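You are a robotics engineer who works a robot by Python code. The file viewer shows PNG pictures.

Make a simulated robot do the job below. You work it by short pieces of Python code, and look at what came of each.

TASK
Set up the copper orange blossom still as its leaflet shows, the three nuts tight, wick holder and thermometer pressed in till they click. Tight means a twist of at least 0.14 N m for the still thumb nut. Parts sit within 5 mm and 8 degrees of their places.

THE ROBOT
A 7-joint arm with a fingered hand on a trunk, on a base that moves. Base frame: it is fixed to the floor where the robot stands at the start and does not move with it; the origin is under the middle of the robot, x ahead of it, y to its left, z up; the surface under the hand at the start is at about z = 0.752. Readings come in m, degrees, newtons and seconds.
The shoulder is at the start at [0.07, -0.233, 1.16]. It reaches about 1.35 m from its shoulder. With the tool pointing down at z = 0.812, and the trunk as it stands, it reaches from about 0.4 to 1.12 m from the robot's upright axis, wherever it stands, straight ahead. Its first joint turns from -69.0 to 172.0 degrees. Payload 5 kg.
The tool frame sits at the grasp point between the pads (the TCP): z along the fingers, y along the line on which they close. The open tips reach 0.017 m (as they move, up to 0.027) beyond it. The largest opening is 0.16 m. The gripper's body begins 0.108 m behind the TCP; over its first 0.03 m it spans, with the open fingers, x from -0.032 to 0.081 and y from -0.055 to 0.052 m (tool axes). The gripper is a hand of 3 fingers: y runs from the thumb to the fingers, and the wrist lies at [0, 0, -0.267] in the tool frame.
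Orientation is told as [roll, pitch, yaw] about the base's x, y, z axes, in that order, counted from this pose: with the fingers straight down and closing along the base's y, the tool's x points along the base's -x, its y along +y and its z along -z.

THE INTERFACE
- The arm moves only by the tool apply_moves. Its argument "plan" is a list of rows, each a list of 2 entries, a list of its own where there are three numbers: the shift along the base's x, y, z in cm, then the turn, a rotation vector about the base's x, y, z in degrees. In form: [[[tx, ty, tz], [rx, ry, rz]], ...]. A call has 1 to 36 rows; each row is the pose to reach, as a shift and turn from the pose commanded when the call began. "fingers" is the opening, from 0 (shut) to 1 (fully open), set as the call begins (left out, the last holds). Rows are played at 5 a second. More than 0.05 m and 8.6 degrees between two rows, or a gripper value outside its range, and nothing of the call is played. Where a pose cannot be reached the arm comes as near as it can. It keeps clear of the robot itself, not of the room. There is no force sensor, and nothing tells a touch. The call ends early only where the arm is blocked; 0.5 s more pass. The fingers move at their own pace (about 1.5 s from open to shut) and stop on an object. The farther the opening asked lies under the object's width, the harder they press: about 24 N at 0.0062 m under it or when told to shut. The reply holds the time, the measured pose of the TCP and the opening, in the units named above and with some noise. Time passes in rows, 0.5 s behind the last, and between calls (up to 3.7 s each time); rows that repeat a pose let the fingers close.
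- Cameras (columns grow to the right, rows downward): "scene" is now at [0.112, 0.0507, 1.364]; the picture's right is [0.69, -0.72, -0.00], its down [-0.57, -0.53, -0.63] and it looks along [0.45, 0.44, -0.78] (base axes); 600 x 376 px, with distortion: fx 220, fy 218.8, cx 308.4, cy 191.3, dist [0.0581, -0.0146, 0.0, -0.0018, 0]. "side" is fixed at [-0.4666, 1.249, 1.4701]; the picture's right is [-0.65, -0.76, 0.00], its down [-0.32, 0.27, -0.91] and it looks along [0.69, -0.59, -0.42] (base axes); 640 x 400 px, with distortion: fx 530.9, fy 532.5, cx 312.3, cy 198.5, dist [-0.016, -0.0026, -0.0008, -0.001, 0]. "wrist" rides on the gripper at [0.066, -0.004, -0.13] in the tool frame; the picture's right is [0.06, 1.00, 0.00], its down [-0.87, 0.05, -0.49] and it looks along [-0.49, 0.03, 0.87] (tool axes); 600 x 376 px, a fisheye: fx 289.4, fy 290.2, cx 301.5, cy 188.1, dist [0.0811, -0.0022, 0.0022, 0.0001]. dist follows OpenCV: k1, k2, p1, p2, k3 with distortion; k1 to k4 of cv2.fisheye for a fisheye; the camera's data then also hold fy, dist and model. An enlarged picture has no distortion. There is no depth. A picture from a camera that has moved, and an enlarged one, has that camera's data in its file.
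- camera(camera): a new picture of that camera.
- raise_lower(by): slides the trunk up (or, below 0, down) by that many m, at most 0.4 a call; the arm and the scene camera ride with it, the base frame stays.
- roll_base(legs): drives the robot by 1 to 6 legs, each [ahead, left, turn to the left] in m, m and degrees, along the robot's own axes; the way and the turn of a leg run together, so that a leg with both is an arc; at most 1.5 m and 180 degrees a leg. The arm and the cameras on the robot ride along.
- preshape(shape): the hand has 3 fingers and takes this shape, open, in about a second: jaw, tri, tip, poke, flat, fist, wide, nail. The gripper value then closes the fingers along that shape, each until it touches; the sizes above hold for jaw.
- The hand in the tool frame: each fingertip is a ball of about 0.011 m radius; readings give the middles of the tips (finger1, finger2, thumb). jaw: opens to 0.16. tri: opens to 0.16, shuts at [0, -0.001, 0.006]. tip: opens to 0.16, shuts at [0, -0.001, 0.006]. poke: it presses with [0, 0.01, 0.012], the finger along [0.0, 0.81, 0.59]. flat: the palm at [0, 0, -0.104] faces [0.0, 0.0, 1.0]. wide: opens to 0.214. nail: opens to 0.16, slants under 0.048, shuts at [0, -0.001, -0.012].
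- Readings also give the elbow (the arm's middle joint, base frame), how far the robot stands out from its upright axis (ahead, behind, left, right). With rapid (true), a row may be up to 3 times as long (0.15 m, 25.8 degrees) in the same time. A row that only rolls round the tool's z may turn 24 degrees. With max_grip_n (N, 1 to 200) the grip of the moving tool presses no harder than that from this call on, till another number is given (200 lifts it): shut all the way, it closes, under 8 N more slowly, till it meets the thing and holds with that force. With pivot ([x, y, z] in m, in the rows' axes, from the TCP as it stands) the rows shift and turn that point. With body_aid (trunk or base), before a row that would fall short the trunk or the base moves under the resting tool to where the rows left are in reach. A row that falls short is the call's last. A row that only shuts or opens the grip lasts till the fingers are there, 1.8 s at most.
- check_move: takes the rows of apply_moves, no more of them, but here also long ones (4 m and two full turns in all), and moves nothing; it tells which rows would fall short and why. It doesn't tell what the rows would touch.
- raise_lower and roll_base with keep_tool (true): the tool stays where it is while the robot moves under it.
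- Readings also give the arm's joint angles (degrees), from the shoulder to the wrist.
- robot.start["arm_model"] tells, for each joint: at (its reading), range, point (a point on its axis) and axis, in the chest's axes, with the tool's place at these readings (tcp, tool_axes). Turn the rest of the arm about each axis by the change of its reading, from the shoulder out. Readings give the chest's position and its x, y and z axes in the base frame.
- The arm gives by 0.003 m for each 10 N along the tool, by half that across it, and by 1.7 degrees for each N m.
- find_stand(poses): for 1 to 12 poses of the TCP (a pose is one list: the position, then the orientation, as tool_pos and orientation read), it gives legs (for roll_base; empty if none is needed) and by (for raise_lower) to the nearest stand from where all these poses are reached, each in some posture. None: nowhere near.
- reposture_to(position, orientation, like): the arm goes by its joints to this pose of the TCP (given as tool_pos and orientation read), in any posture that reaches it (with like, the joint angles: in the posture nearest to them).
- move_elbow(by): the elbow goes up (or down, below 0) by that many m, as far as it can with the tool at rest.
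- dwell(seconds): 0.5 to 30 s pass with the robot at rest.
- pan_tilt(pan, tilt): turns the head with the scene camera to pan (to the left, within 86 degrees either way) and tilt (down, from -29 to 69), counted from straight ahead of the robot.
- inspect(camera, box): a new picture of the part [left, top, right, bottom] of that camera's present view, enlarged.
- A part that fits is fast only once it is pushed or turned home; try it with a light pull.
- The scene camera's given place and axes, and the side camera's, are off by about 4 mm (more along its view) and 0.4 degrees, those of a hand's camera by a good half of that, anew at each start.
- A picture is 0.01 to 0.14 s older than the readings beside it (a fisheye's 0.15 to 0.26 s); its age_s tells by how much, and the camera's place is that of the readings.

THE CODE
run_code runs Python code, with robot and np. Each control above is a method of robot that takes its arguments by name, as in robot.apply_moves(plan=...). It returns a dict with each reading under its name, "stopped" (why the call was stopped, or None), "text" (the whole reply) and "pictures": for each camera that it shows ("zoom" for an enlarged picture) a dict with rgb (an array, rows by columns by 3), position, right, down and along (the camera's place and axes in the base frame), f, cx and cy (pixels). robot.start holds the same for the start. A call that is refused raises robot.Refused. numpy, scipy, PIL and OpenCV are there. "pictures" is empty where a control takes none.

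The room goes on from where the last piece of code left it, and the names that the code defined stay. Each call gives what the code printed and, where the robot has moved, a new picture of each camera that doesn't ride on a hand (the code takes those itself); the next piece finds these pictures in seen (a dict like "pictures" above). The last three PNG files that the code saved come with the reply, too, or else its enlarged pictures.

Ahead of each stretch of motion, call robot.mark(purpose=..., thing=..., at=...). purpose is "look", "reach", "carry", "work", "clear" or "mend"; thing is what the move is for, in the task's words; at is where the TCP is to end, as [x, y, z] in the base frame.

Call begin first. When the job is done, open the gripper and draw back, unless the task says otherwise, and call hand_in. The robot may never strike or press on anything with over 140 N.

Request:
begin()

```text
The code runs in /workdir/runs/start0.
time: 0.0
tool_pos: [0.6847, 0.1114, 0.9965]
orientation: [0.1, 0.1, 0.0]
opening: 0.1598
shape: jaw
fingertips: [[0.0149, 0.0895, 0.0068], [-0.0155, 0.0899, 0.0067], [0.0001, -0.0919, 0.0056]]
joint angles: [119.5, 10.5, -104.3, 101.4, -75.7, 26.5, 90.6]
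elbow: [0.5615, -0.3007, 1.4292]
trunk travel left (down, up): [-0.55, 0.39]
robot x, y, heading: [-0.0009, 0.0003, -0.1]
stands out: [0.736, 0.28, 0.28, 0.376]
chest position: [0.0054, -0.0011, 1.1596]
chest axes: [[1.0, 0.0, -0.0047], [0.0, 1.0, 0.0017], [0.0047, -0.0017, 1.0]]
head pan, tilt: [43.6, 50.9]
at 0 s; pictures: scene, side
```

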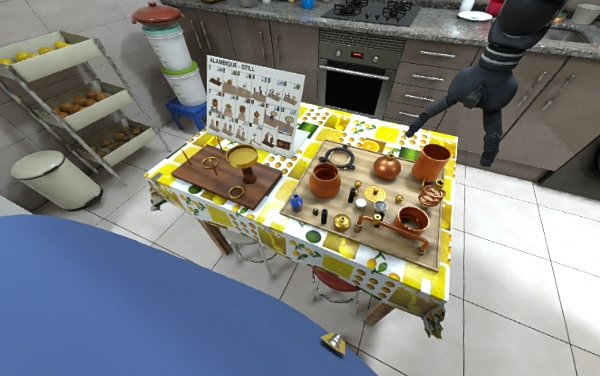

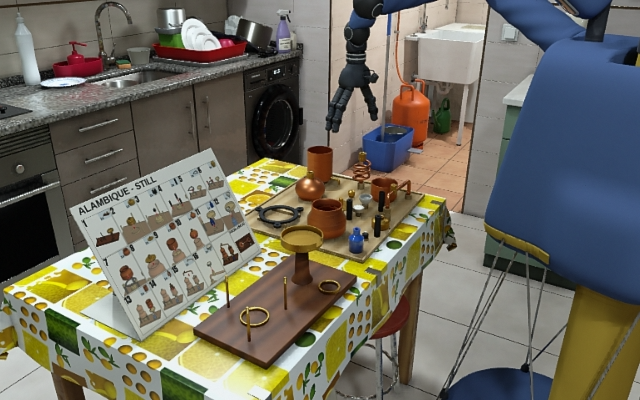

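```python
from PIL import Image
import cv2
print(robot.start.keys())
print(robot.start['arm_model'])
def sv(p,name):
    Image.fromarray(np.asarray(p['rgb']).astype(np.uint8)).save(name)
def insp(cam,box,name):
    r=robot.inspect(camera=cam,box=box)
    p=r['pictures']['zoom']; sv(p,name); return p
p1=insp('side',[60,140,270,345],'a1.png')
print({k:v for k,v in p1.items() if k!='rgb'},p1['rgb'].shape)
p2=insp('scene',[195,45,315,165],'a2.png')
p3=insp('scene',[270,130,460,280],'a3.png')
```

```text
dict_keys(['stopped', 'text', 'time', 'tool_pos', 'orientation', 'opening', 'shape', 'fingertips', 'joint angles', 'elbow', 'trunk travel left (down, up)', 'robot x, y, heading', 'stands out', 'chest position', 'chest axes', 'head pan, tilt', 'pictures', 'arm_model'])
{'at': [119.54, 10.52, -104.34, 101.44, -75.67, 26.51, 90.62], 'range': [[-66.0, 170.0], [-23.0, 147.0], [-147.0, 147.0], [2.0, 144.0], [-84.0, 84.0], [-115.0, 115.0], [-172.0, 172.0]], 'point': [[0.0646, -0.1433, 0.0011], [0.0646, -0.2312, 0.0012], [0.2083, -0.2618, 0.0837], [0.5541, -0.2974, 0.2711], [0.6309, 0.1143, 0.1936], [0.6737, 0.1145, 0.1096], [0.6741, 0.1144, 0.0546]], 'axis': [[0.0, -1.0, 0.0017], [0.4972, -0.0015, -0.8677], [0.8531, -0.1817, 0.4891], [-0.4424, 0.245, 0.8627], [0.891, 0.0108, 0.4539], [-0.0108, 0.9999, -0.0026], [0.0084, -0.0025, -1.0]], 'slides': [False, False, False, False, False, False, False], 'tcp': [0.6759, 0.1139, -0.1571], 'tool_axes': [[-1.0, 0.0, -0.0084], [0.0, 1.0, -0.0025], [0.0084, -0.0025, -1.0]]}
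{'position': array([-0.4666,  1.249 ,  1.4701]), 'right': array([-0.645 , -0.7642,  0.    ]), 'down': array([-0.3207,  0.2707, -0.9077]), 'along': array([ 0.6936, -0.5854, -0.4197]), 'f': 1026.3, 'cx': 605.6, 'cy': 112.7, 'age_s': 0.091} (397, 640, 3)
at 0 s; pictures: a1.png, a2.png, a3.png
```

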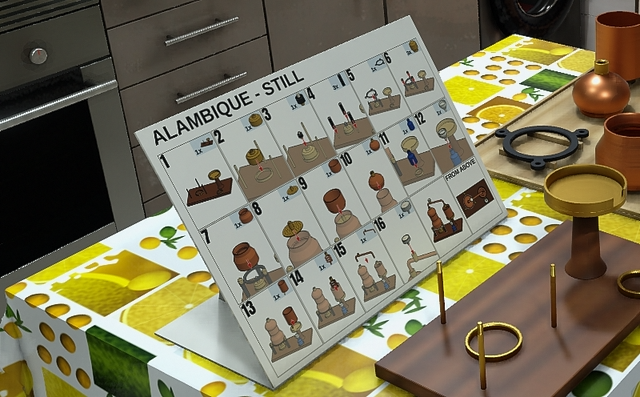

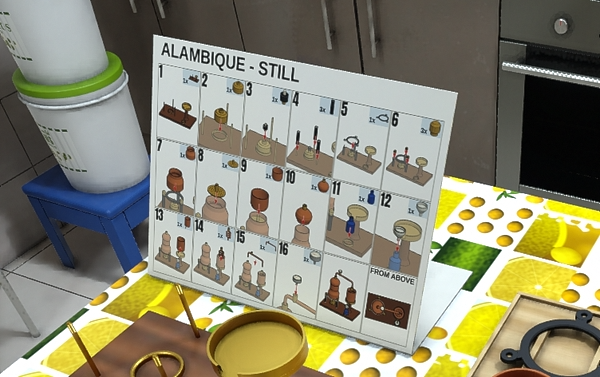

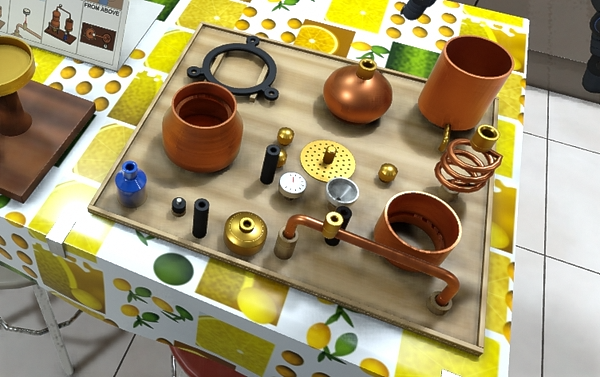

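```python
def big(p,name,s=2):
    im=Image.fromarray(np.asarray(p['rgb']).astype(np.uint8)); im=im.resize((im.width*s,im.height*s),Image.LANCZOS); im.save(name)
def insp(cam,box,name,s=2):
    r=robot.inspect(camera=cam,box=box)
    p=r['pictures']['zoom']; big(p,name,s); return p
p=insp('scene',[203,60,263,98],'a1.png')
p=insp('scene',[248,66,308,110],'a2.png')
p=insp('scene',[203,92,263,140],'a3.png')
print(p['f'])
```

```text
1733.9
at 0 s; pictures: a1.png, a2.png, a3.png
```

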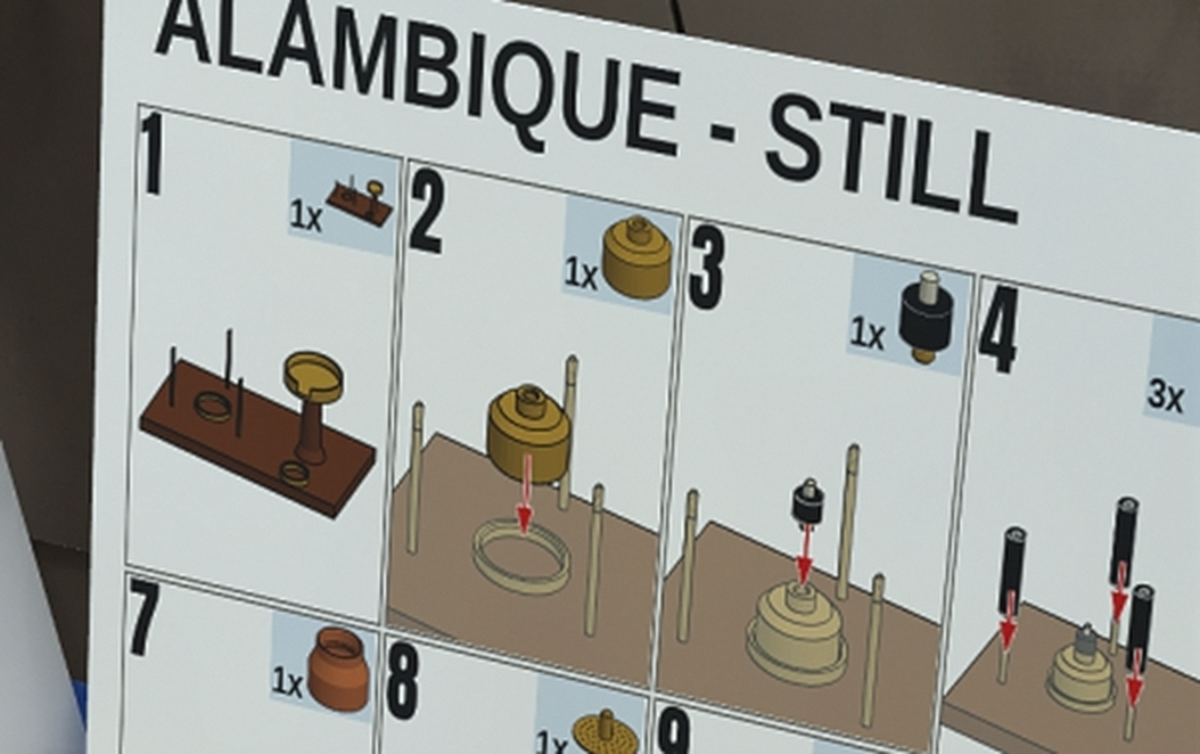

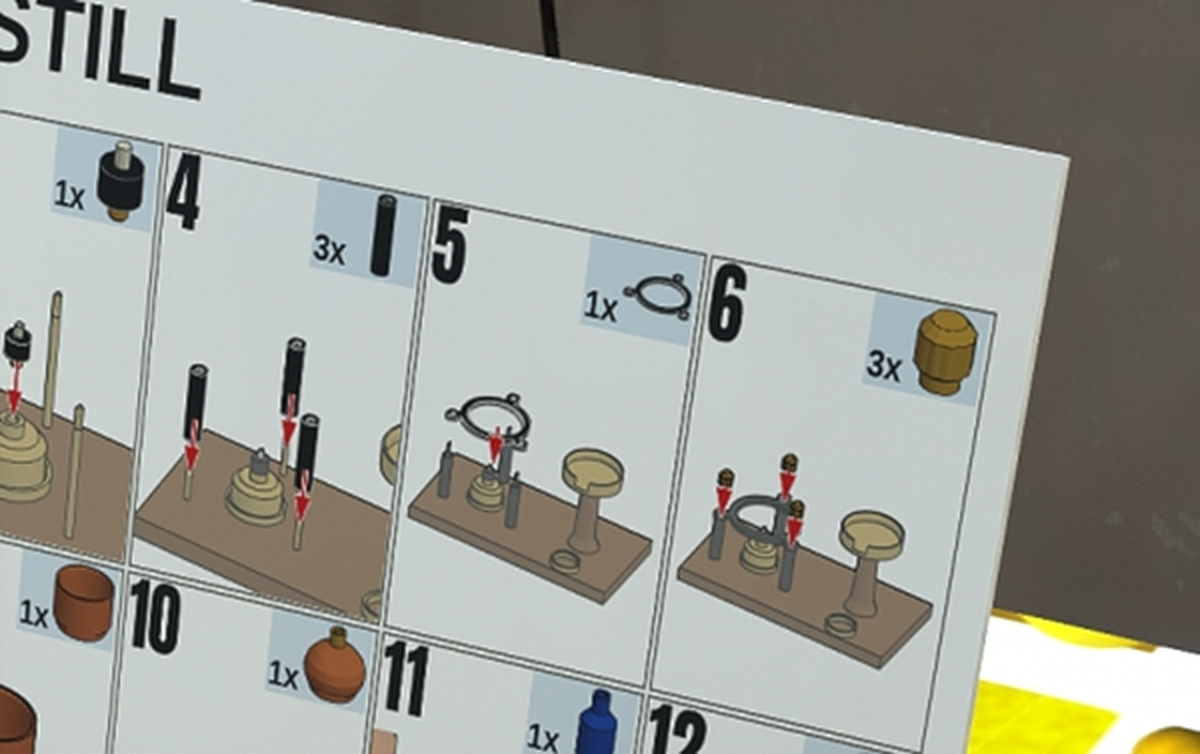

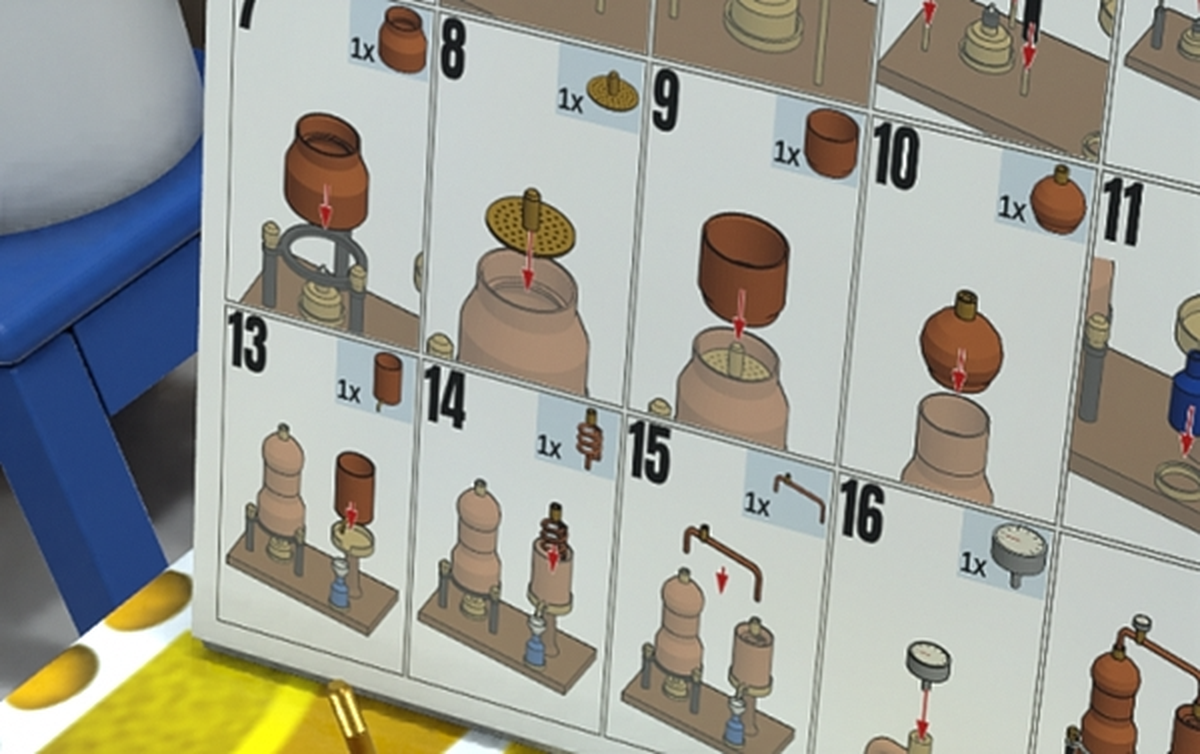

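```python
p=insp('scene',[255,95,305,130],'a1.png')
p=insp('scene',[243,118,298,153],'a2.png')
p=insp('scene',[203,112,253,143],'a3.png')
```

```text
at 0 s; pictures: a1.png, a2.png, a3.png
```

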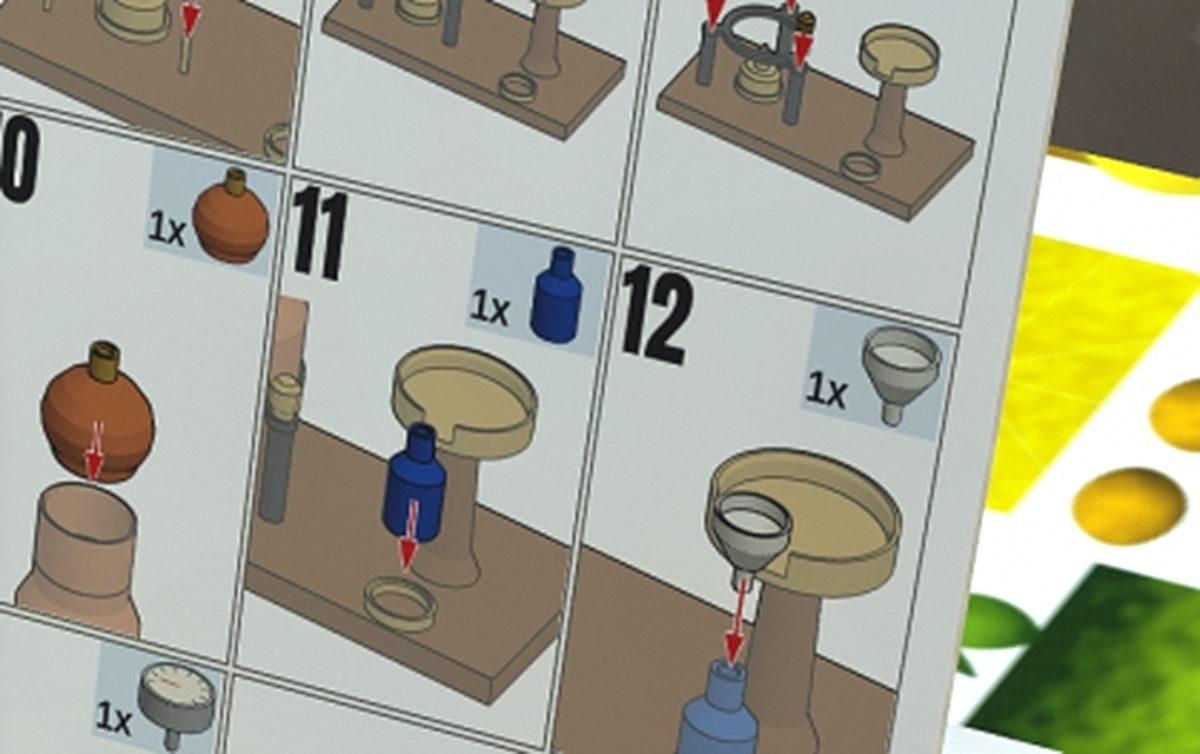

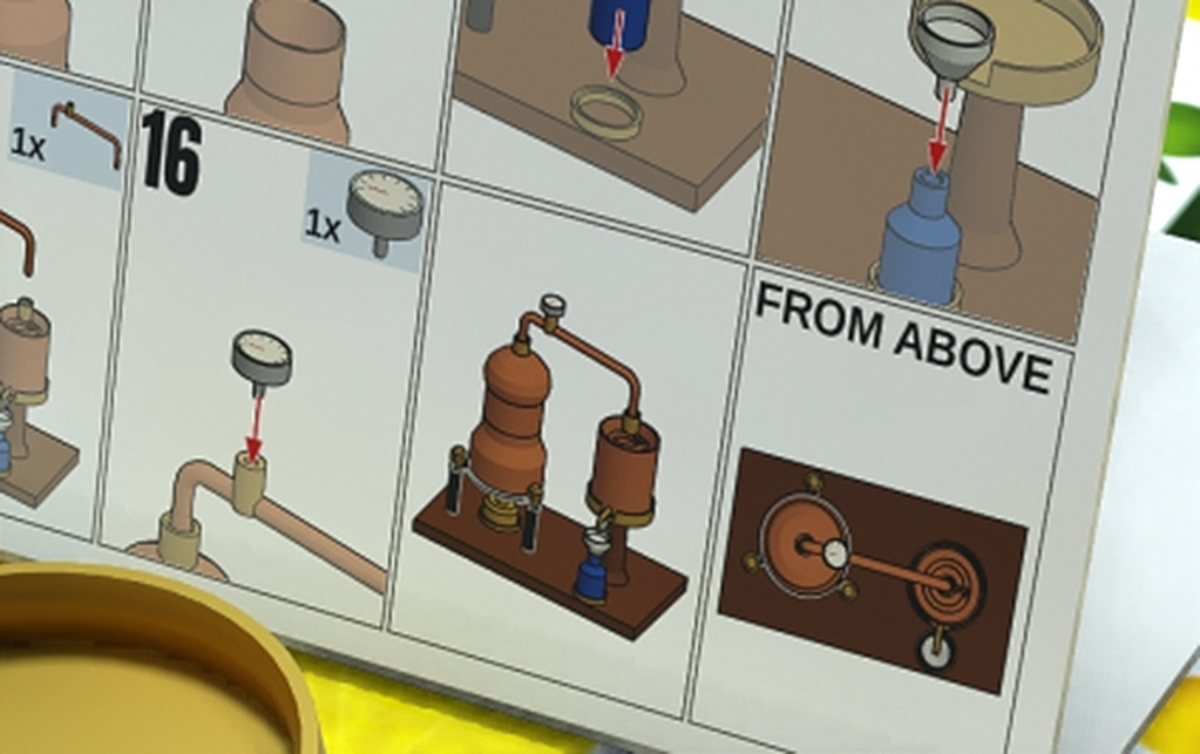

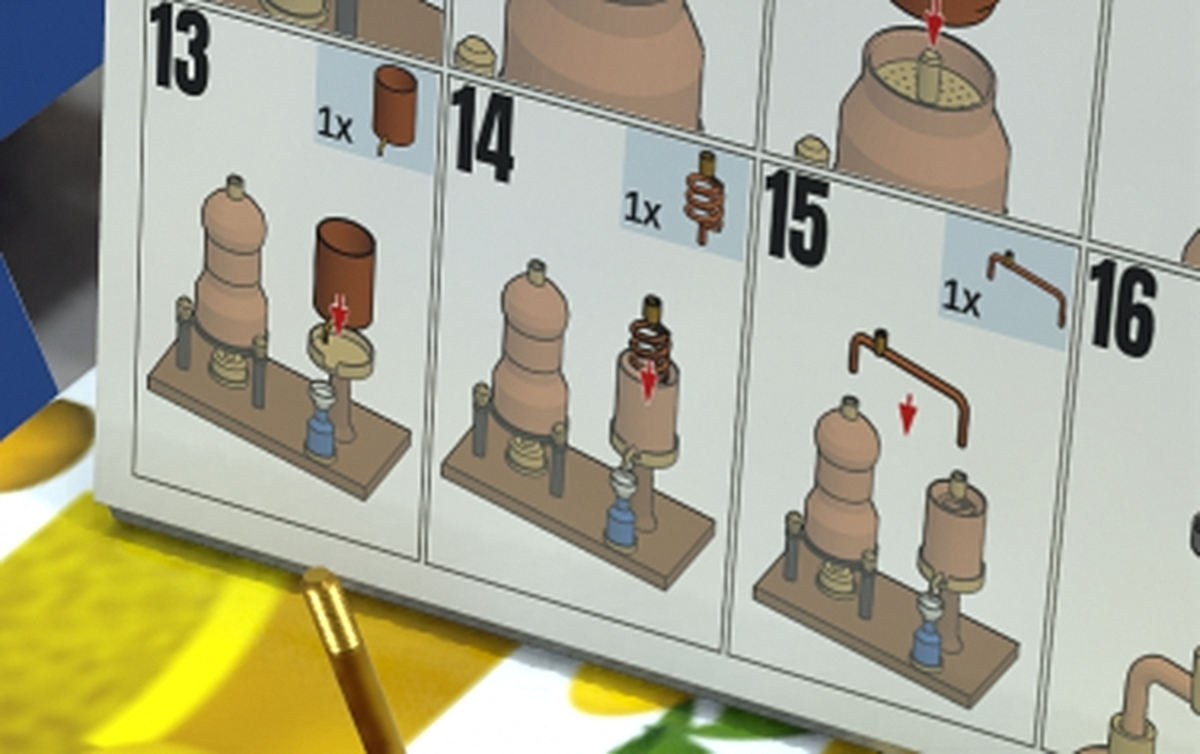

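```python
p=insp('scene',[280,180,360,240],'a1.png')
p=insp('scene',[350,190,440,260],'a2.png')
p=insp('scene',[365,135,455,210],'a3.png')
```

```text
at 0 s; pictures: a1.png, a2.png, a3.png
```

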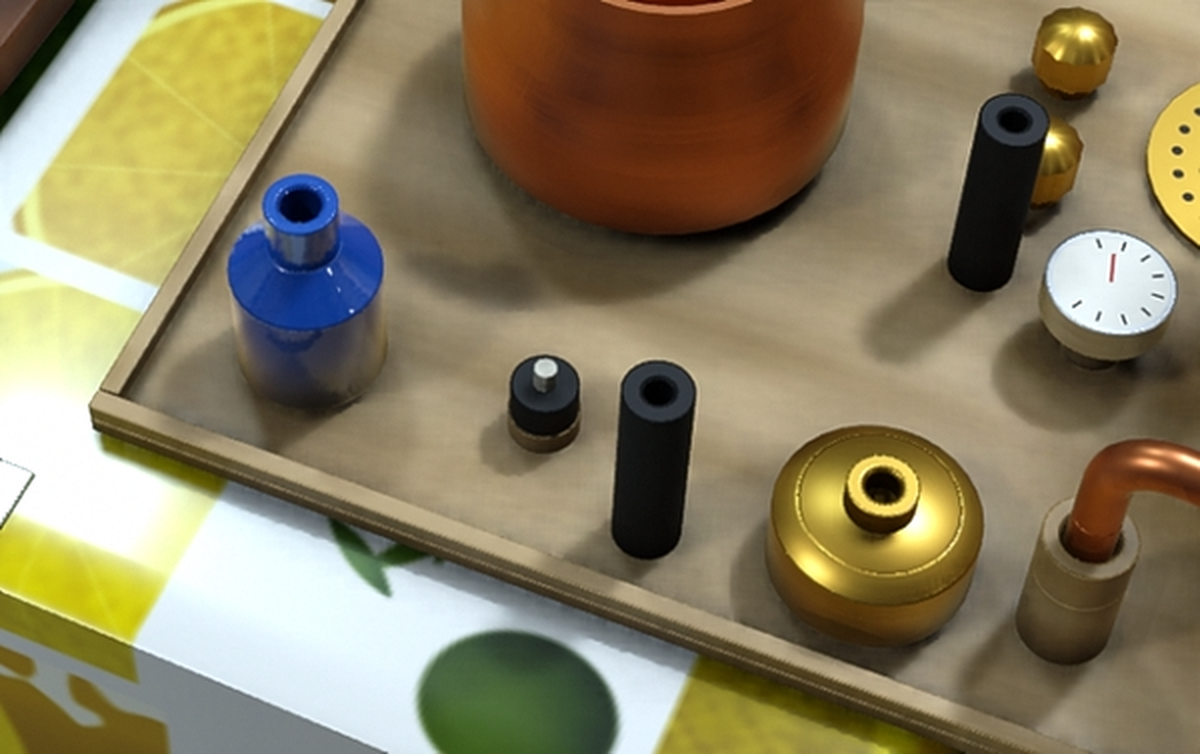

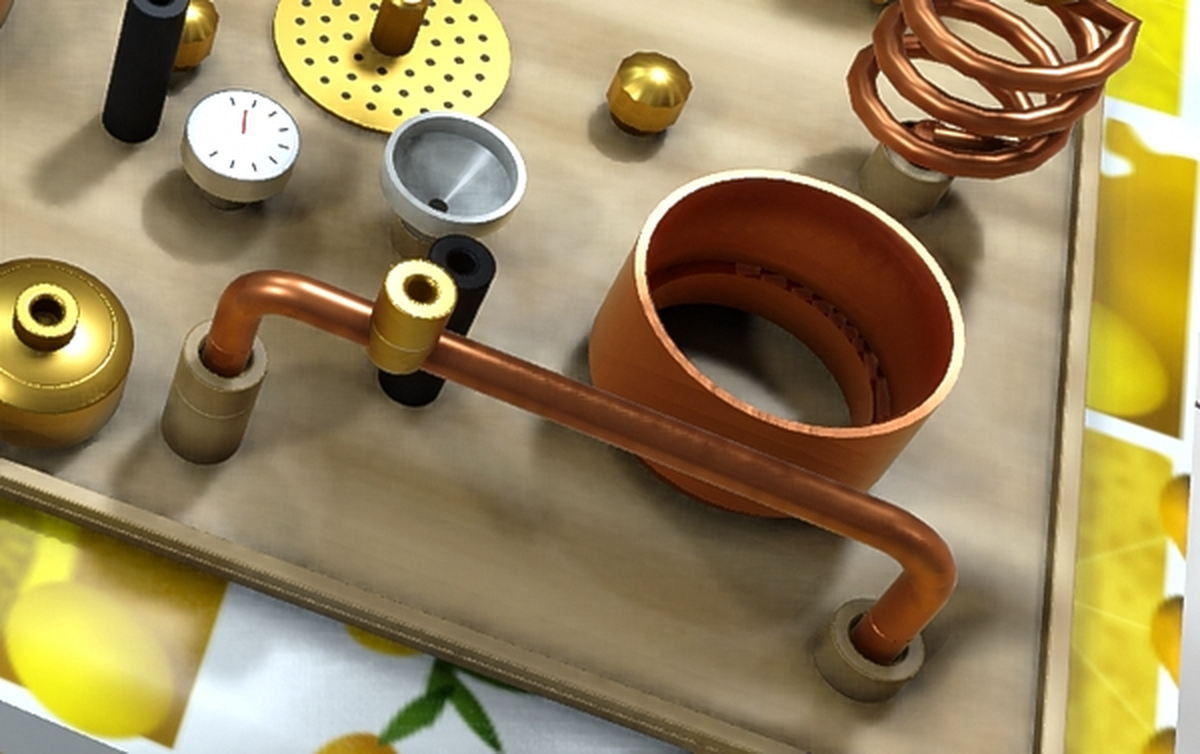

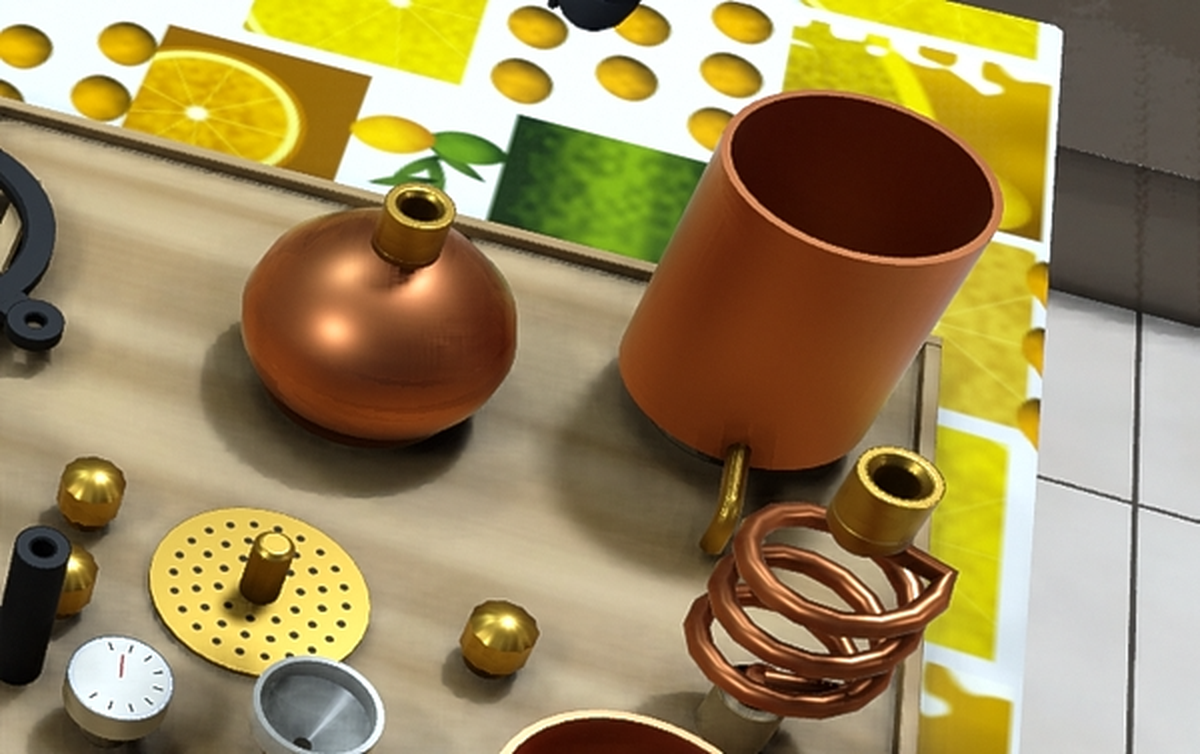

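```python
p=insp('side',[325,175,425,260],'a1.png')
p=insp('side',[250,140,400,235],'a2.png')
p=insp('side',[190,220,370,370],'a3.png')
```

```text
at 0 s; pictures: a1.png, a2.png, a3.png
```

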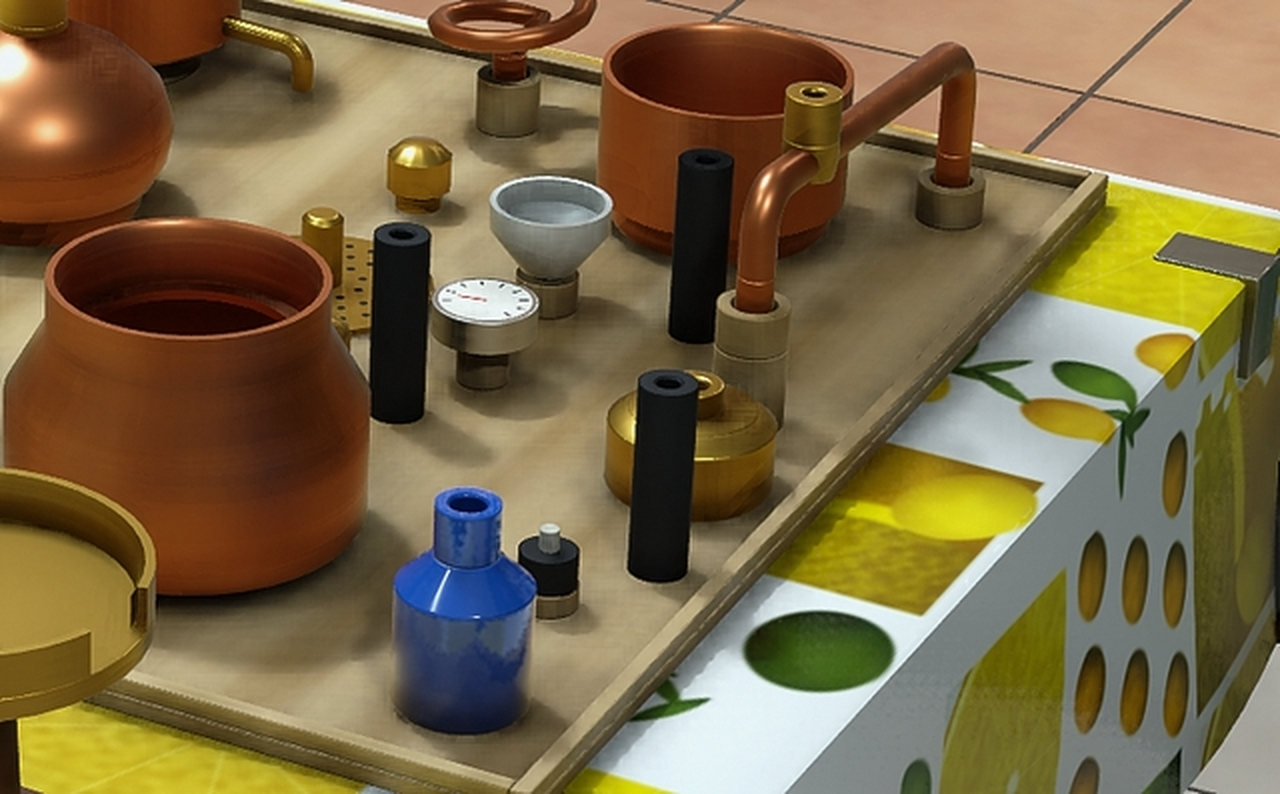

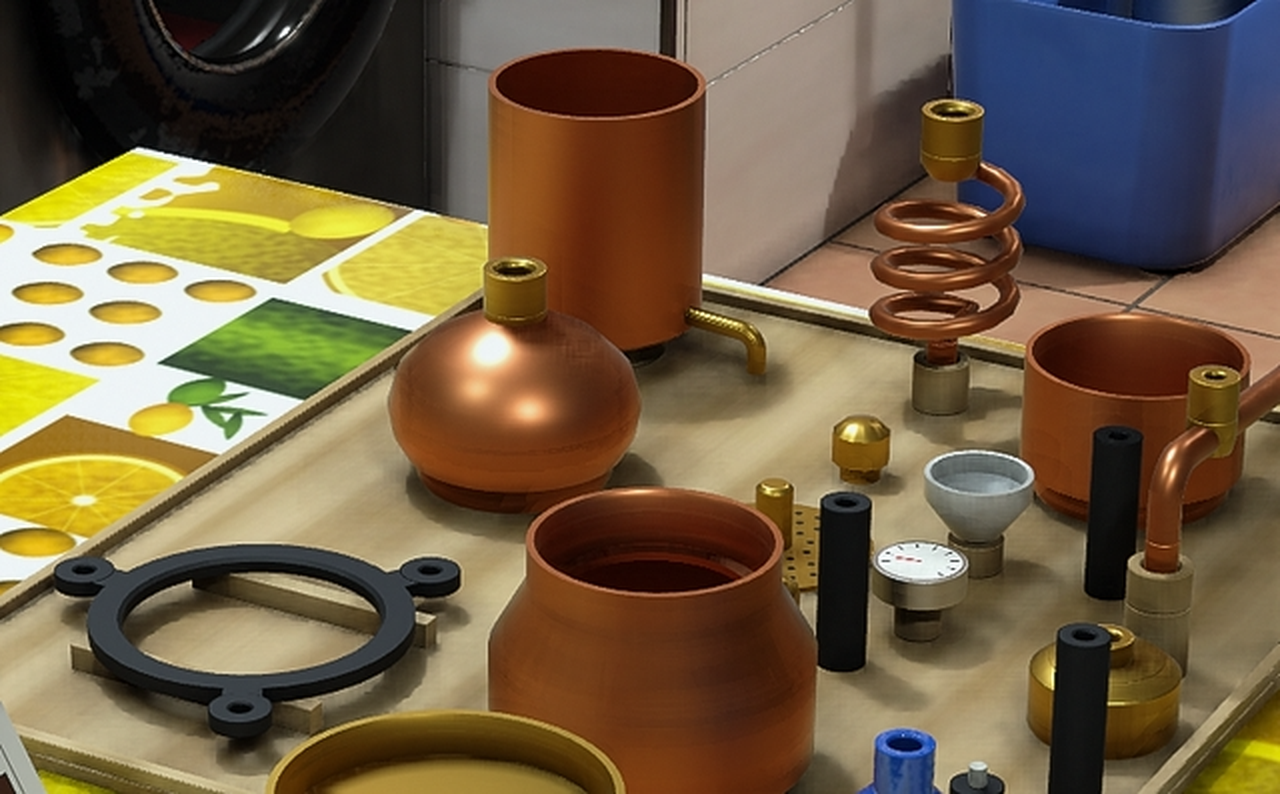

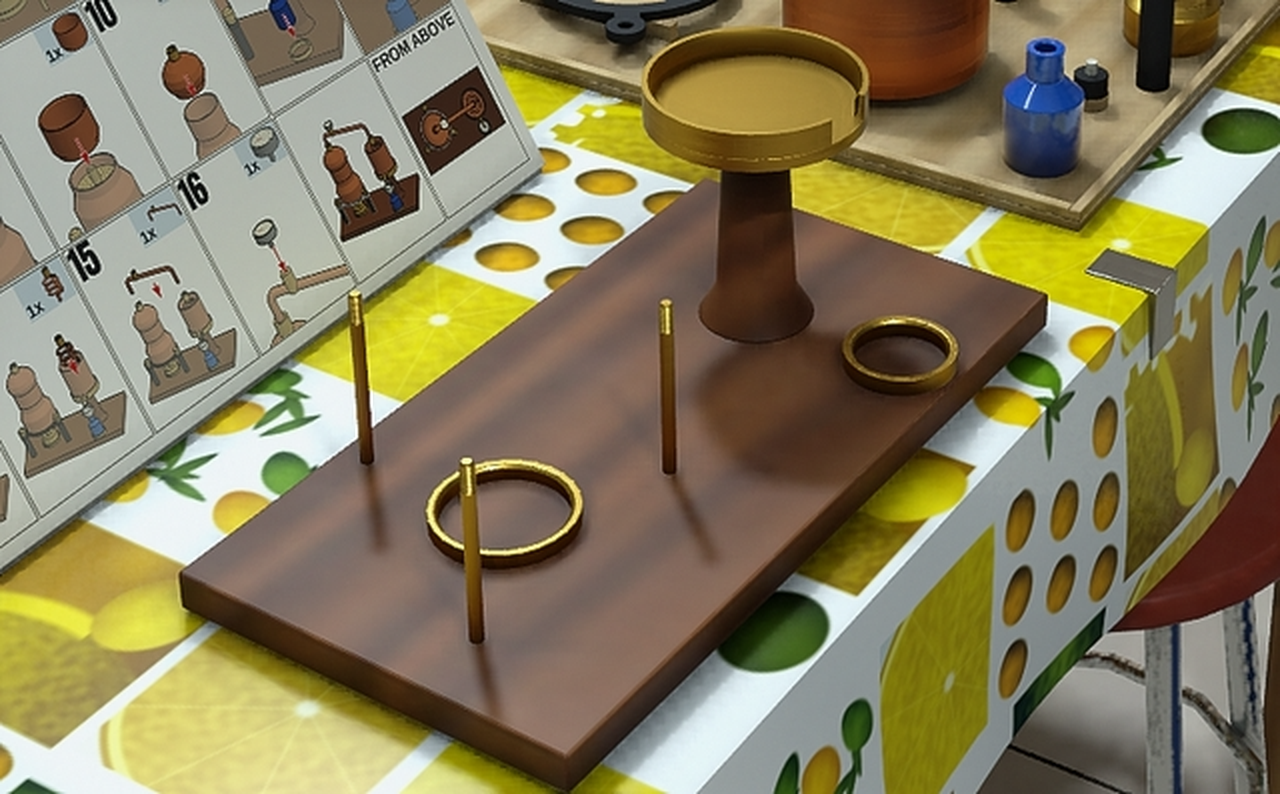

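```python
import pickle, os
from scipy.spatial.transform import Rotation as Rot
from scipy.optimize import least_squares
from scipy import ndimage as ndi
np.set_printoptions(precision=4,suppress=True,linewidth=160)
def camR(p): return np.array([p['right'],p['down'],p['along']],float)
def proj(p,X):
    X=np.asarray(X,float); c=(X-np.asarray(p['position']))@camR(p).T
    return np.stack([p['cx']+p['f']*c[...,0]/c[...,2],p['cy']+p.get('fy',p['f'])*c[...,1]/c[...,2]],-1)
def ray(p,uv):
    d=np.array([(uv[0]-p['cx'])/p['f'],(uv[1]-p['cy'])/p.get('fy',p['f']),1.0])@camR(p)
    return np.asarray(p['position'],float),d/np.linalg.norm(d)
def onz(p,uv,z):
    o,d=ray(p,uv); return o+d*(z-o[2])/d[2]
def tri(*obs):
    A=np.zeros((3,3));b=np.zeros(3);rs=[ray(p,uv) for p,uv in obs]
    for o,d in rs:
        M=np.eye(3)-np.outer(d,d);A+=M;b+=M@o
    X=np.linalg.solve(A,b)
    return X,[round(1000*np.linalg.norm(np.cross(X-o,d)),2) for o,d in rs]
S0=robot.start['pictures']
print({k:{a:b for a,b in v.items() if a!='rgb'} for k,v in S0.items()})
w=robot.camera(camera='wrist'); w0=w['pictures']['wrist']; print({a:b for a,b in w0.items() if a!='rgb'})
big(w0,'a1.png')
pb=insp('scene',[165,135,290,215],'a2.png')
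print({a:b for a,b in pb.items() if a!='rgb'})
print(w['text'])
```

```text
{'scene': {'position': array([0.112 , 0.0507, 1.364 ]), 'right': array([ 0.6896, -0.7241, -0.0045]), 'down': array([-0.5653, -0.5345, -0.6283]), 'along': array([ 0.4526,  0.4358, -0.7779]), 'f': 220.0, 'cx': 308.4, 'cy': 191.3, 'fy': 218.8, 'dist': array([ 0.0581, -0.0146,  0.    , -0.0018,  0.    ]), 'model': 'radial', 'age_s': 0.098}, 'wrist': {'position': array([0.6188, 0.1052, 1.125 ]), 'right': array([-0.0627,  0.9981, -0.0002]), 'down': array([0.8701, 0.0548, 0.4898]), 'along': array([ 0.4889,  0.0305, -0.8717]), 'f': 289.4, 'cx': 301.5, 'cy': 188.1, 'fy': 290.2, 'dist': array([ 0.0811, -0.0022,  0.0022,  0.0001]), 'model': 'fisheye', 'age_s': 0.188}, 'side': {'position': array([-0.4666,  1.249 ,  1.4701]), 'right': array([-0.645 , -0.7642,  0.    ]), 'down': array([-0.3207,  0.2707, -0.9077]), 'along': array([ 0.6936, -0.5854, -0.4197]), 'f': 530.9, 'cx': 312.3, 'cy': 198.5, 'fy': 532.5, 'dist': array([-0.016 , -0.0026, -0.0008, -0.001 ,  0.    ]), 'model': 'radial', 'age_s': 0.091}}
{'position': array([0.6188, 0.1052, 1.125 ]), 'right': array([-0.0627,  0.9981, -0.0002]), 'down': array([0.8701, 0.0548, 0.4898]), 'along': array([ 0.4889,  0.0305, -0.8717]), 'f': 289.4, 'cx': 301.5, 'cy': 188.1, 'fy': 290.2, 'dist': array([ 0.0811, -0.0022,  0.0022,  0.0001]), 'model': 'fisheye', 'age_s': 0.188}
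{'position': array([0.112 , 0.0507, 1.364 ]), 'right': array([ 0.6896, -0.7241, -0.0045]), 'down': array([-0.5653, -0.5345, -0.6283]), 'along': array([ 0.4526,  0.4358, -0.7779]), 'f': 1033.9, 'cx': 671.6, 'cy': 264.6, 'age_s': 0.098}
taken
at 0 s; pictures: a1.png, a2.png
```

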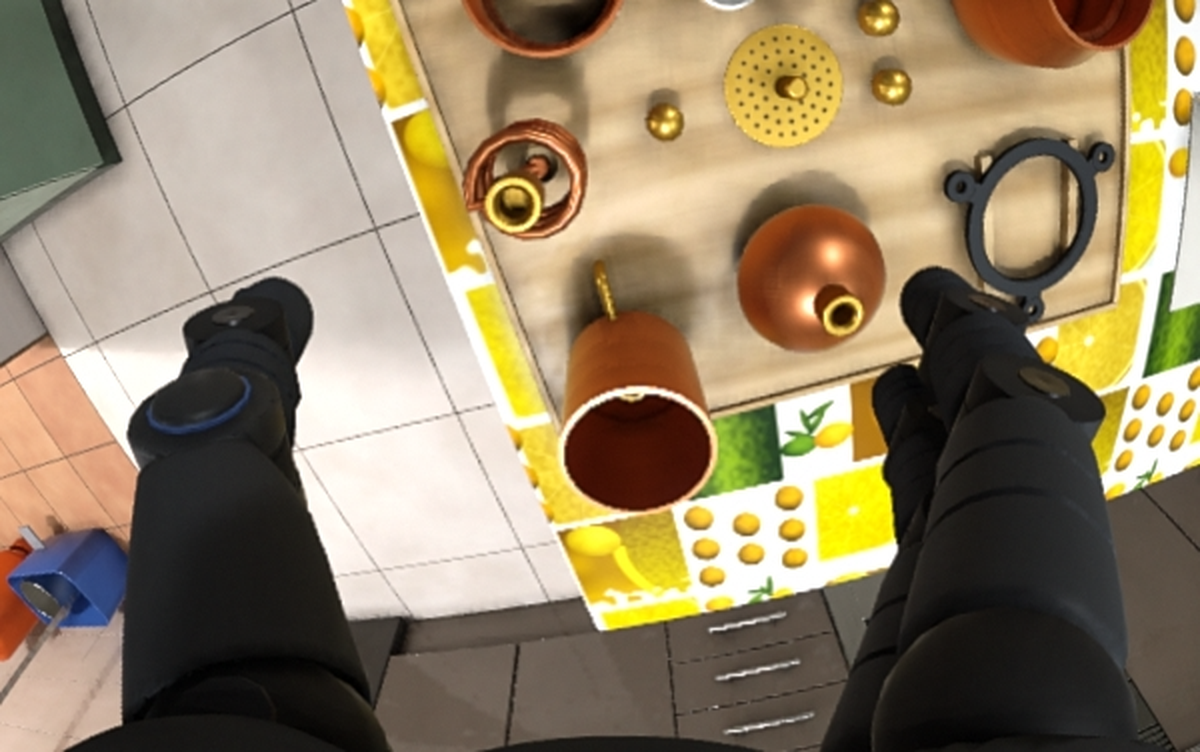

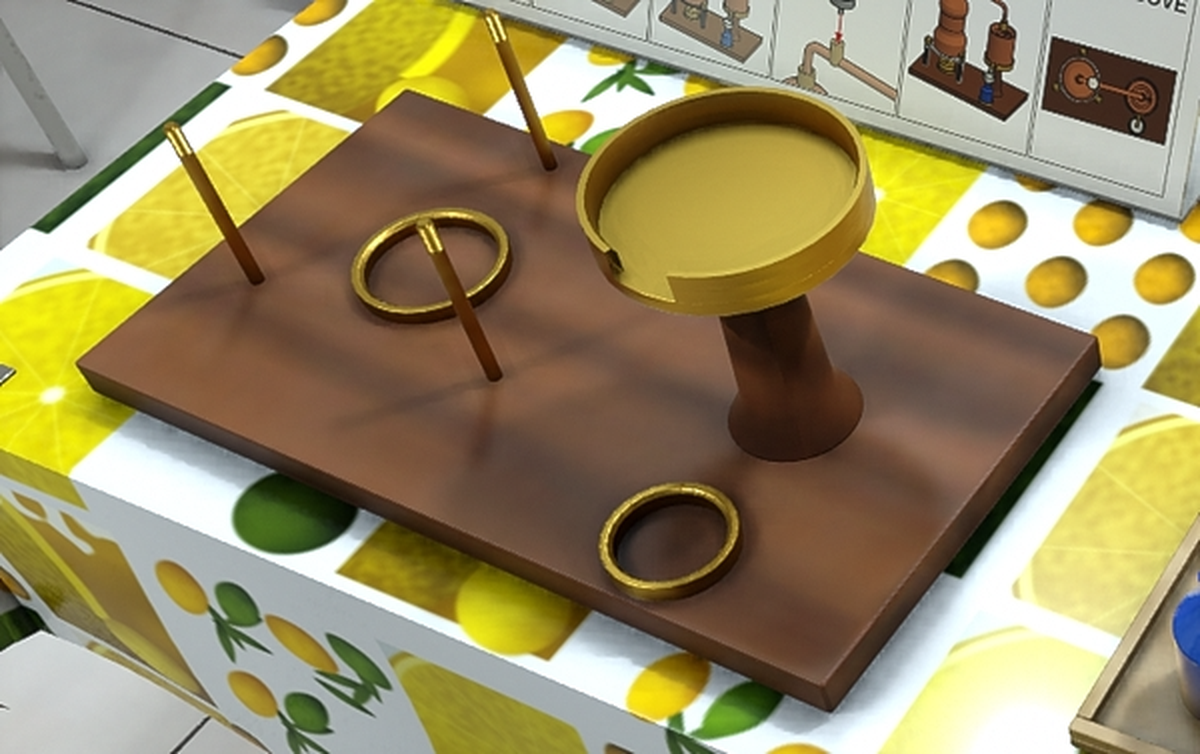

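```python
def projraw(p,X):
    X=np.asarray(X,float); c=(X-np.asarray(p['position']))@camR(p).T
    x=c[...,0]/c[...,2]; y=c[...,1]/c[...,2]; d=p['dist']
    if p['model']=='fisheye':
        r=np.hypot(c[...,0],c[...,1])+1e-12; th=np.arctan2(r,c[...,2]); td=th*(1+d[0]*th**2+d[1]*th**4+d[2]*th**6+d[3]*th**8)
        xd=td*c[...,0]/r; yd=td*c[...,1]/r
    else:
        r2=x*x+y*y; k=1+d[0]*r2+d[1]*r2**2+d[4]*r2**3
        xd=x*k+2*d[2]*x*y+d[3]*(r2+2*x*x); yd=y*k+d[2]*(r2+2*y*y)+2*d[3]*x*y
    return np.stack([p['cx']+p['f']*xd,p['cy']+p['fy']*yd],-1)
def zoom(cam,box):
    return robot.inspect(camera=cam,box=[float(b) for b in box])['pictures']['zoom']
A1=zoom('scene',[280,180,360,240]);A2=zoom('scene',[350,190,440,260]);A3=zoom('scene',[365,135,455,210]);A4=pb
B1=zoom('side',[325,175,425,260]);B2=zoom('side',[250,140,400,235]);B3=zoom('side',[190,220,370,370])
A5=zoom('scene',[300,130,380,200]); big(A5,'a1.png')
h=lambda u,v:((u+.5)/2-.5,(v+.5)/2-.5)
pts={
'bottle':[(A1,h(301,204)),(B1,h(468,502))],
'wick':[(A1,h(545,367)),(B1,h(549,529))],
'sp1':[(A1,h(658,391)),(B1,h(668,382))],
'sp2':[(A1,h(1014,120)),(B1,h(402,234))],
'sp3':[(A2,h(462,263)),(B1,h(706,159))],
'burner':[(A1,h(883,486)),(B2,h(1112,634))],
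'thermo':[(A1,h(1110,282)),(B1,h(486,300))],
'funnel':[(A2,h(455,168)),(B1,h(551,199))],
'tsock':[(A2,h(420,289)),(B1,h(814,92))],
'column':[(A2,h(800,303)),(B1,h(728,70))],
'nut3':[(A2,h(652,72)),(B1,h(420,141))],
'sieve':[(A3,h(275,545)),(B2,h(774,485))],
'onion':[(A3,h(420,206)),(B2,h(516,269))],
'cond':[(A3,h(862,178)),(B2,h(597,84))],
'coil':[(A3,h(900,479)),(B2,h(953,109))],
'rodA':[(A4,h(171,127)),(B3,h(467,461))],
'rodB':[(A4,h(489,15)),(B3,h(355,294))],
'rodC':[(A4,h(425,224)),(B3,h(666,302))],
'rodA0':[(A4,h(257,279)),(B3,h(477,638))],
'rodB0':[(A4,h(550,166)),(B3,h(367,460))],
'rodC0':[(A4,h(494,376)),(B3,h(670,470))],
'ringL':[(A4,h(431,260)),(B3,h(505,508))],
'ringS':[(A4,h(670,535)),(B3,h(900,348))],
'dish':[(A4,h(722,185)),(B3,h(755,82))],
'c1':[(A4,h(78,362)),(B3,h(568,755))],
'c2':[(A4,h(406,90)),(B3,h(181,571))],
'c3':[(A4,h(1096,335)),(B3,h(706,180))],
'c4':[(A4,h(826,686)),(B3,h(1047,295))],
'tray1':[(A1,h(91,402)),(B3,h(1082,212))],
}
P0={}
for k,o in pts.items():
    X,e=tri(*o);P0[k]=X;print(k,X,e)
```

```text
bottle [0.3909 0.3725 0.8176] [np.float64(1.8), np.float64(1.8)]
wick [0.4169 0.3122 0.7776] [np.float64(1.45), np.float64(1.45)]
sp1 [0.4109 0.2712 0.8149] [np.float64(1.26), np.float64(1.26)]
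sp2 [0.5367 0.2592 0.8148] [np.float64(0.59), np.float64(0.59)]
sp3 [0.5168 0.1424 0.8138] [np.float64(0.35), np.float64(0.35)]
burner [0.4415 0.2235 0.7882] [np.float64(0.76), np.float64(0.76)]
thermo [0.536  0.2212 0.7804] [np.float64(0.62), np.float64(0.62)]
funnel [0.562  0.1659 0.7903] [np.float64(0.79), np.float64(0.79)]
tsock [0.4758 0.1398 0.8502] [np.float64(0.29), np.float64(0.29)]
column [0.5746 0.0692 0.8062] [np.float64(0.15), np.float64(0.15)]
nut3 [0.6464 0.1438 0.7764] [np.float64(0.54), np.float64(0.54)]
sieve [0.6191 0.2155 0.7794] [np.float64(0.54), np.float64(0.54)]
onion [0.7325 0.2459 0.8393] [np.float64(0.4), np.float64(0.4)]
cond [0.8139 0.1352 0.8662] [np.float64(0.8), np.float64(0.8)]
coil [0.6784 0.0691 0.8775] [np.float64(0.75), np.float64(0.75)]
rodA [0.2507 0.8031 0.8507] [np.float64(4.33), np.float64(4.33)]
rodB [0.3719 0.7757 0.8503] [np.float64(4.27), np.float64(4.27)]
rodC [0.2883 0.6838 0.8503] [np.float64(3.74), np.float64(3.74)]
rodA0 [0.2506 0.8033 0.7703] [np.float64(4.41), np.float64(4.41)]
rodB0 [0.3724 0.7759 0.77  ] [np.float64(4.08), np.float64(4.08)]
rodC0 [0.2877 0.6842 0.7696] [np.float64(3.82), np.float64(3.82)]
ringL [0.3038 0.7544 0.7755] [np.float64(3.86), np.float64(3.86)]
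ringS [0.2862 0.5599 0.776 ] [np.float64(3.3), np.float64(3.3)]
dish [0.357  0.5828 0.8855] [np.float64(3.09), np.float64(3.09)]
c1 [0.1786 0.8129 0.7691] [np.float64(4.58), np.float64(4.58)]
c2 [0.3574 0.869  0.7695] [np.float64(4.84), np.float64(4.84)]
c3 [0.4653 0.5278 0.7676] [np.float64(1.69), np.float64(1.69)]
c4 [0.2865 0.4707 0.7662] [np.float64(2.59), np.float64(2.59)]
tray1 [0.336  0.3993 0.7596] [np.float64(1.46), np.float64(1.46)]
at 0 s; pictures: a1.png
```

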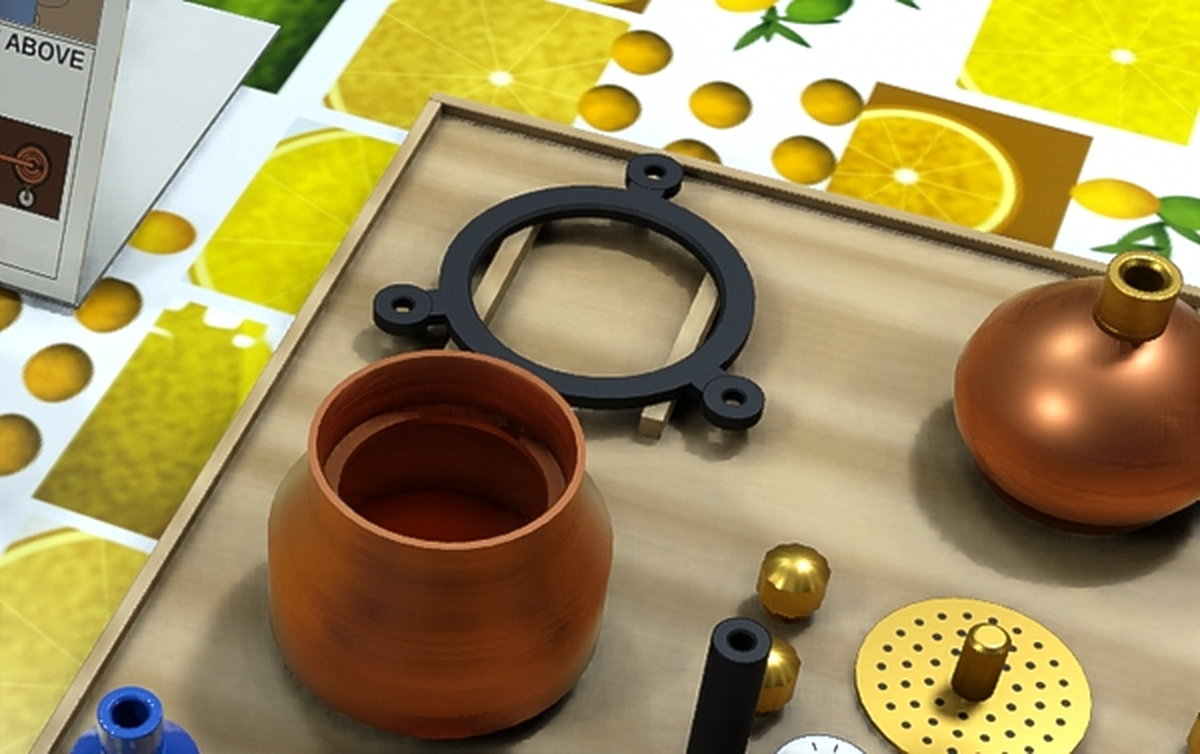

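```python
for i in range(4):
    w=robot.camera(camera='wrist'); p=w['pictures']['wrist']
    print(list(w.keys()) if i==0 else '',p['position'],p['along'],p['right'],p['age_s'])
for i in range(2):
    w=robot.camera(camera='scene'); p=w['pictures']['scene']
    print(p['position'],p['along'],p['right'])
print(repr(p['position'].tolist()))
for yaw in [0,45,90,135,180,-135,-90,-45]:
    r=robot.find_stand(poses=[[0.30,0.755,0.80,0,0,yaw]])
    r2=robot.find_stand(poses=[[0.30,0.755,1.12,0,0,yaw]])
    print(yaw,r['text'],'|',r2['text'])
r=robot.check_move(plan=[[[-38,64,-15],[0,0,0]]]);print(r)
```

```text
['stopped', 'text', 'taken', 'pictures'] [0.6188 0.1052 1.125 ] [ 0.4889  0.0305 -0.8717] [-0.0627  0.9981 -0.0002] 0.188
 [0.6188 0.1052 1.125 ] [ 0.4889  0.0305 -0.8717] [-0.0627  0.9981 -0.0002] 0.188
 [0.6188 0.1052 1.125 ] [ 0.4889  0.0305 -0.8717] [-0.0627  0.9981 -0.0002] 0.188
 [0.6188 0.1052 1.125 ] [ 0.4889  0.0305 -0.8717] [-0.0627  0.9981 -0.0002] 0.188
[0.112  0.0507 1.364 ] [ 0.4526  0.4358 -0.7779] [ 0.6896 -0.7241 -0.0045]
[0.112  0.0507 1.364 ] [ 0.4526  0.4358 -0.7779] [ 0.6896 -0.7241 -0.0045]
[0.112, 0.0507, 1.364]
0 legs: [[0.0, 0.075, 0.0], [0.0, 0.0, 30.0]]
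by: 0.0 | legs: [[0.0, 0.075, 0.0], [0.0, 0.0, 30.0]]
by: 0.1
45 legs: [[0.0, 0.075, 0.0], [0.0, 0.0, 30.0]]
by: 0.0 | legs: [[0.0, 0.075, 0.0], [0.0, 0.0, 30.0]]
by: 0.1
90 legs: [[0.0, 0.075, 0.0], [0.0, 0.0, 30.0]]
by: 0.0 | legs: [[0.0, 0.075, 0.0], [0.0, 0.0, 30.0]]
by: 0.1
135 legs: [[0.0, 0.075, 0.0], [0.0, 0.0, 30.0]]
by: 0.0 | legs: [[0.0, 0.075, 0.0], [0.0, 0.0, 30.0]]
by: 0.1
180 legs: [[0.0, 0.075, 0.0], [0.0, 0.0, 30.0]]
by: 0.0 | legs: [[0.0, 0.075, 0.0], [0.0, 0.0, 30.0]]
by: 0.1
-135 legs: [[0.0, 0.075, 0.0], [0.0, 0.0, 30.0]]
by: 0.0 | legs: [[0.0, 0.075, 0.0], [0.0, 0.0, 30.0]]
by: 0.1
-90 legs: [[0.0, 0.075, 0.0], [0.0, 0.0, 30.0]]
by: 0.0 | legs: [[-0.075, 0.225, 0.0], [0.0, 0.0, 15.0]]
by: 0.0
-45 legs: [[0.0, 0.075, 0.0], [0.0, 0.0, 30.0]]
by: 0.0 | legs: [[0.0, 0.075, 0.0], [0.0, 0.0, 30.0]]
by: 0.1
{'stopped': None, 'text': 'would fall short: row 1 (row 1: joint 2, 5 at its end (1 is at the shoulder); short by 0.355 m and 0.0 degrees; no clear posture reaches the last pose from here; it does with the base 0.0 m ahead and 0.45 to the left; with body_aid the robot looks for a place from which the rows are in reach)\nfingertips at the last pose, as now bent (base frame): [[0.289, 0.841, 0.84], [0.319, 0.841, 0.84], [0.304, 0.659, 0.842]]', 'would fall short': 'row 1 (row 1: joint 2, 5 at its end (1 is at the shoulder); short by 0.355 m and 0.0 degrees; no clear posture reaches the last pose from here; it does with the base 0.0 m ahead and 0.45 to the left; with body_aid the robot looks for a place from which the rows are in reach)', 'fingertips at the last pose, as now bent (base frame)': [[0.289, 0.841, 0.84], [0.319, 0.841, 0.84], [0.304, 0.659, 0.842]], 'pictures': {}}
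at 0 s; pictures: scene, side
```

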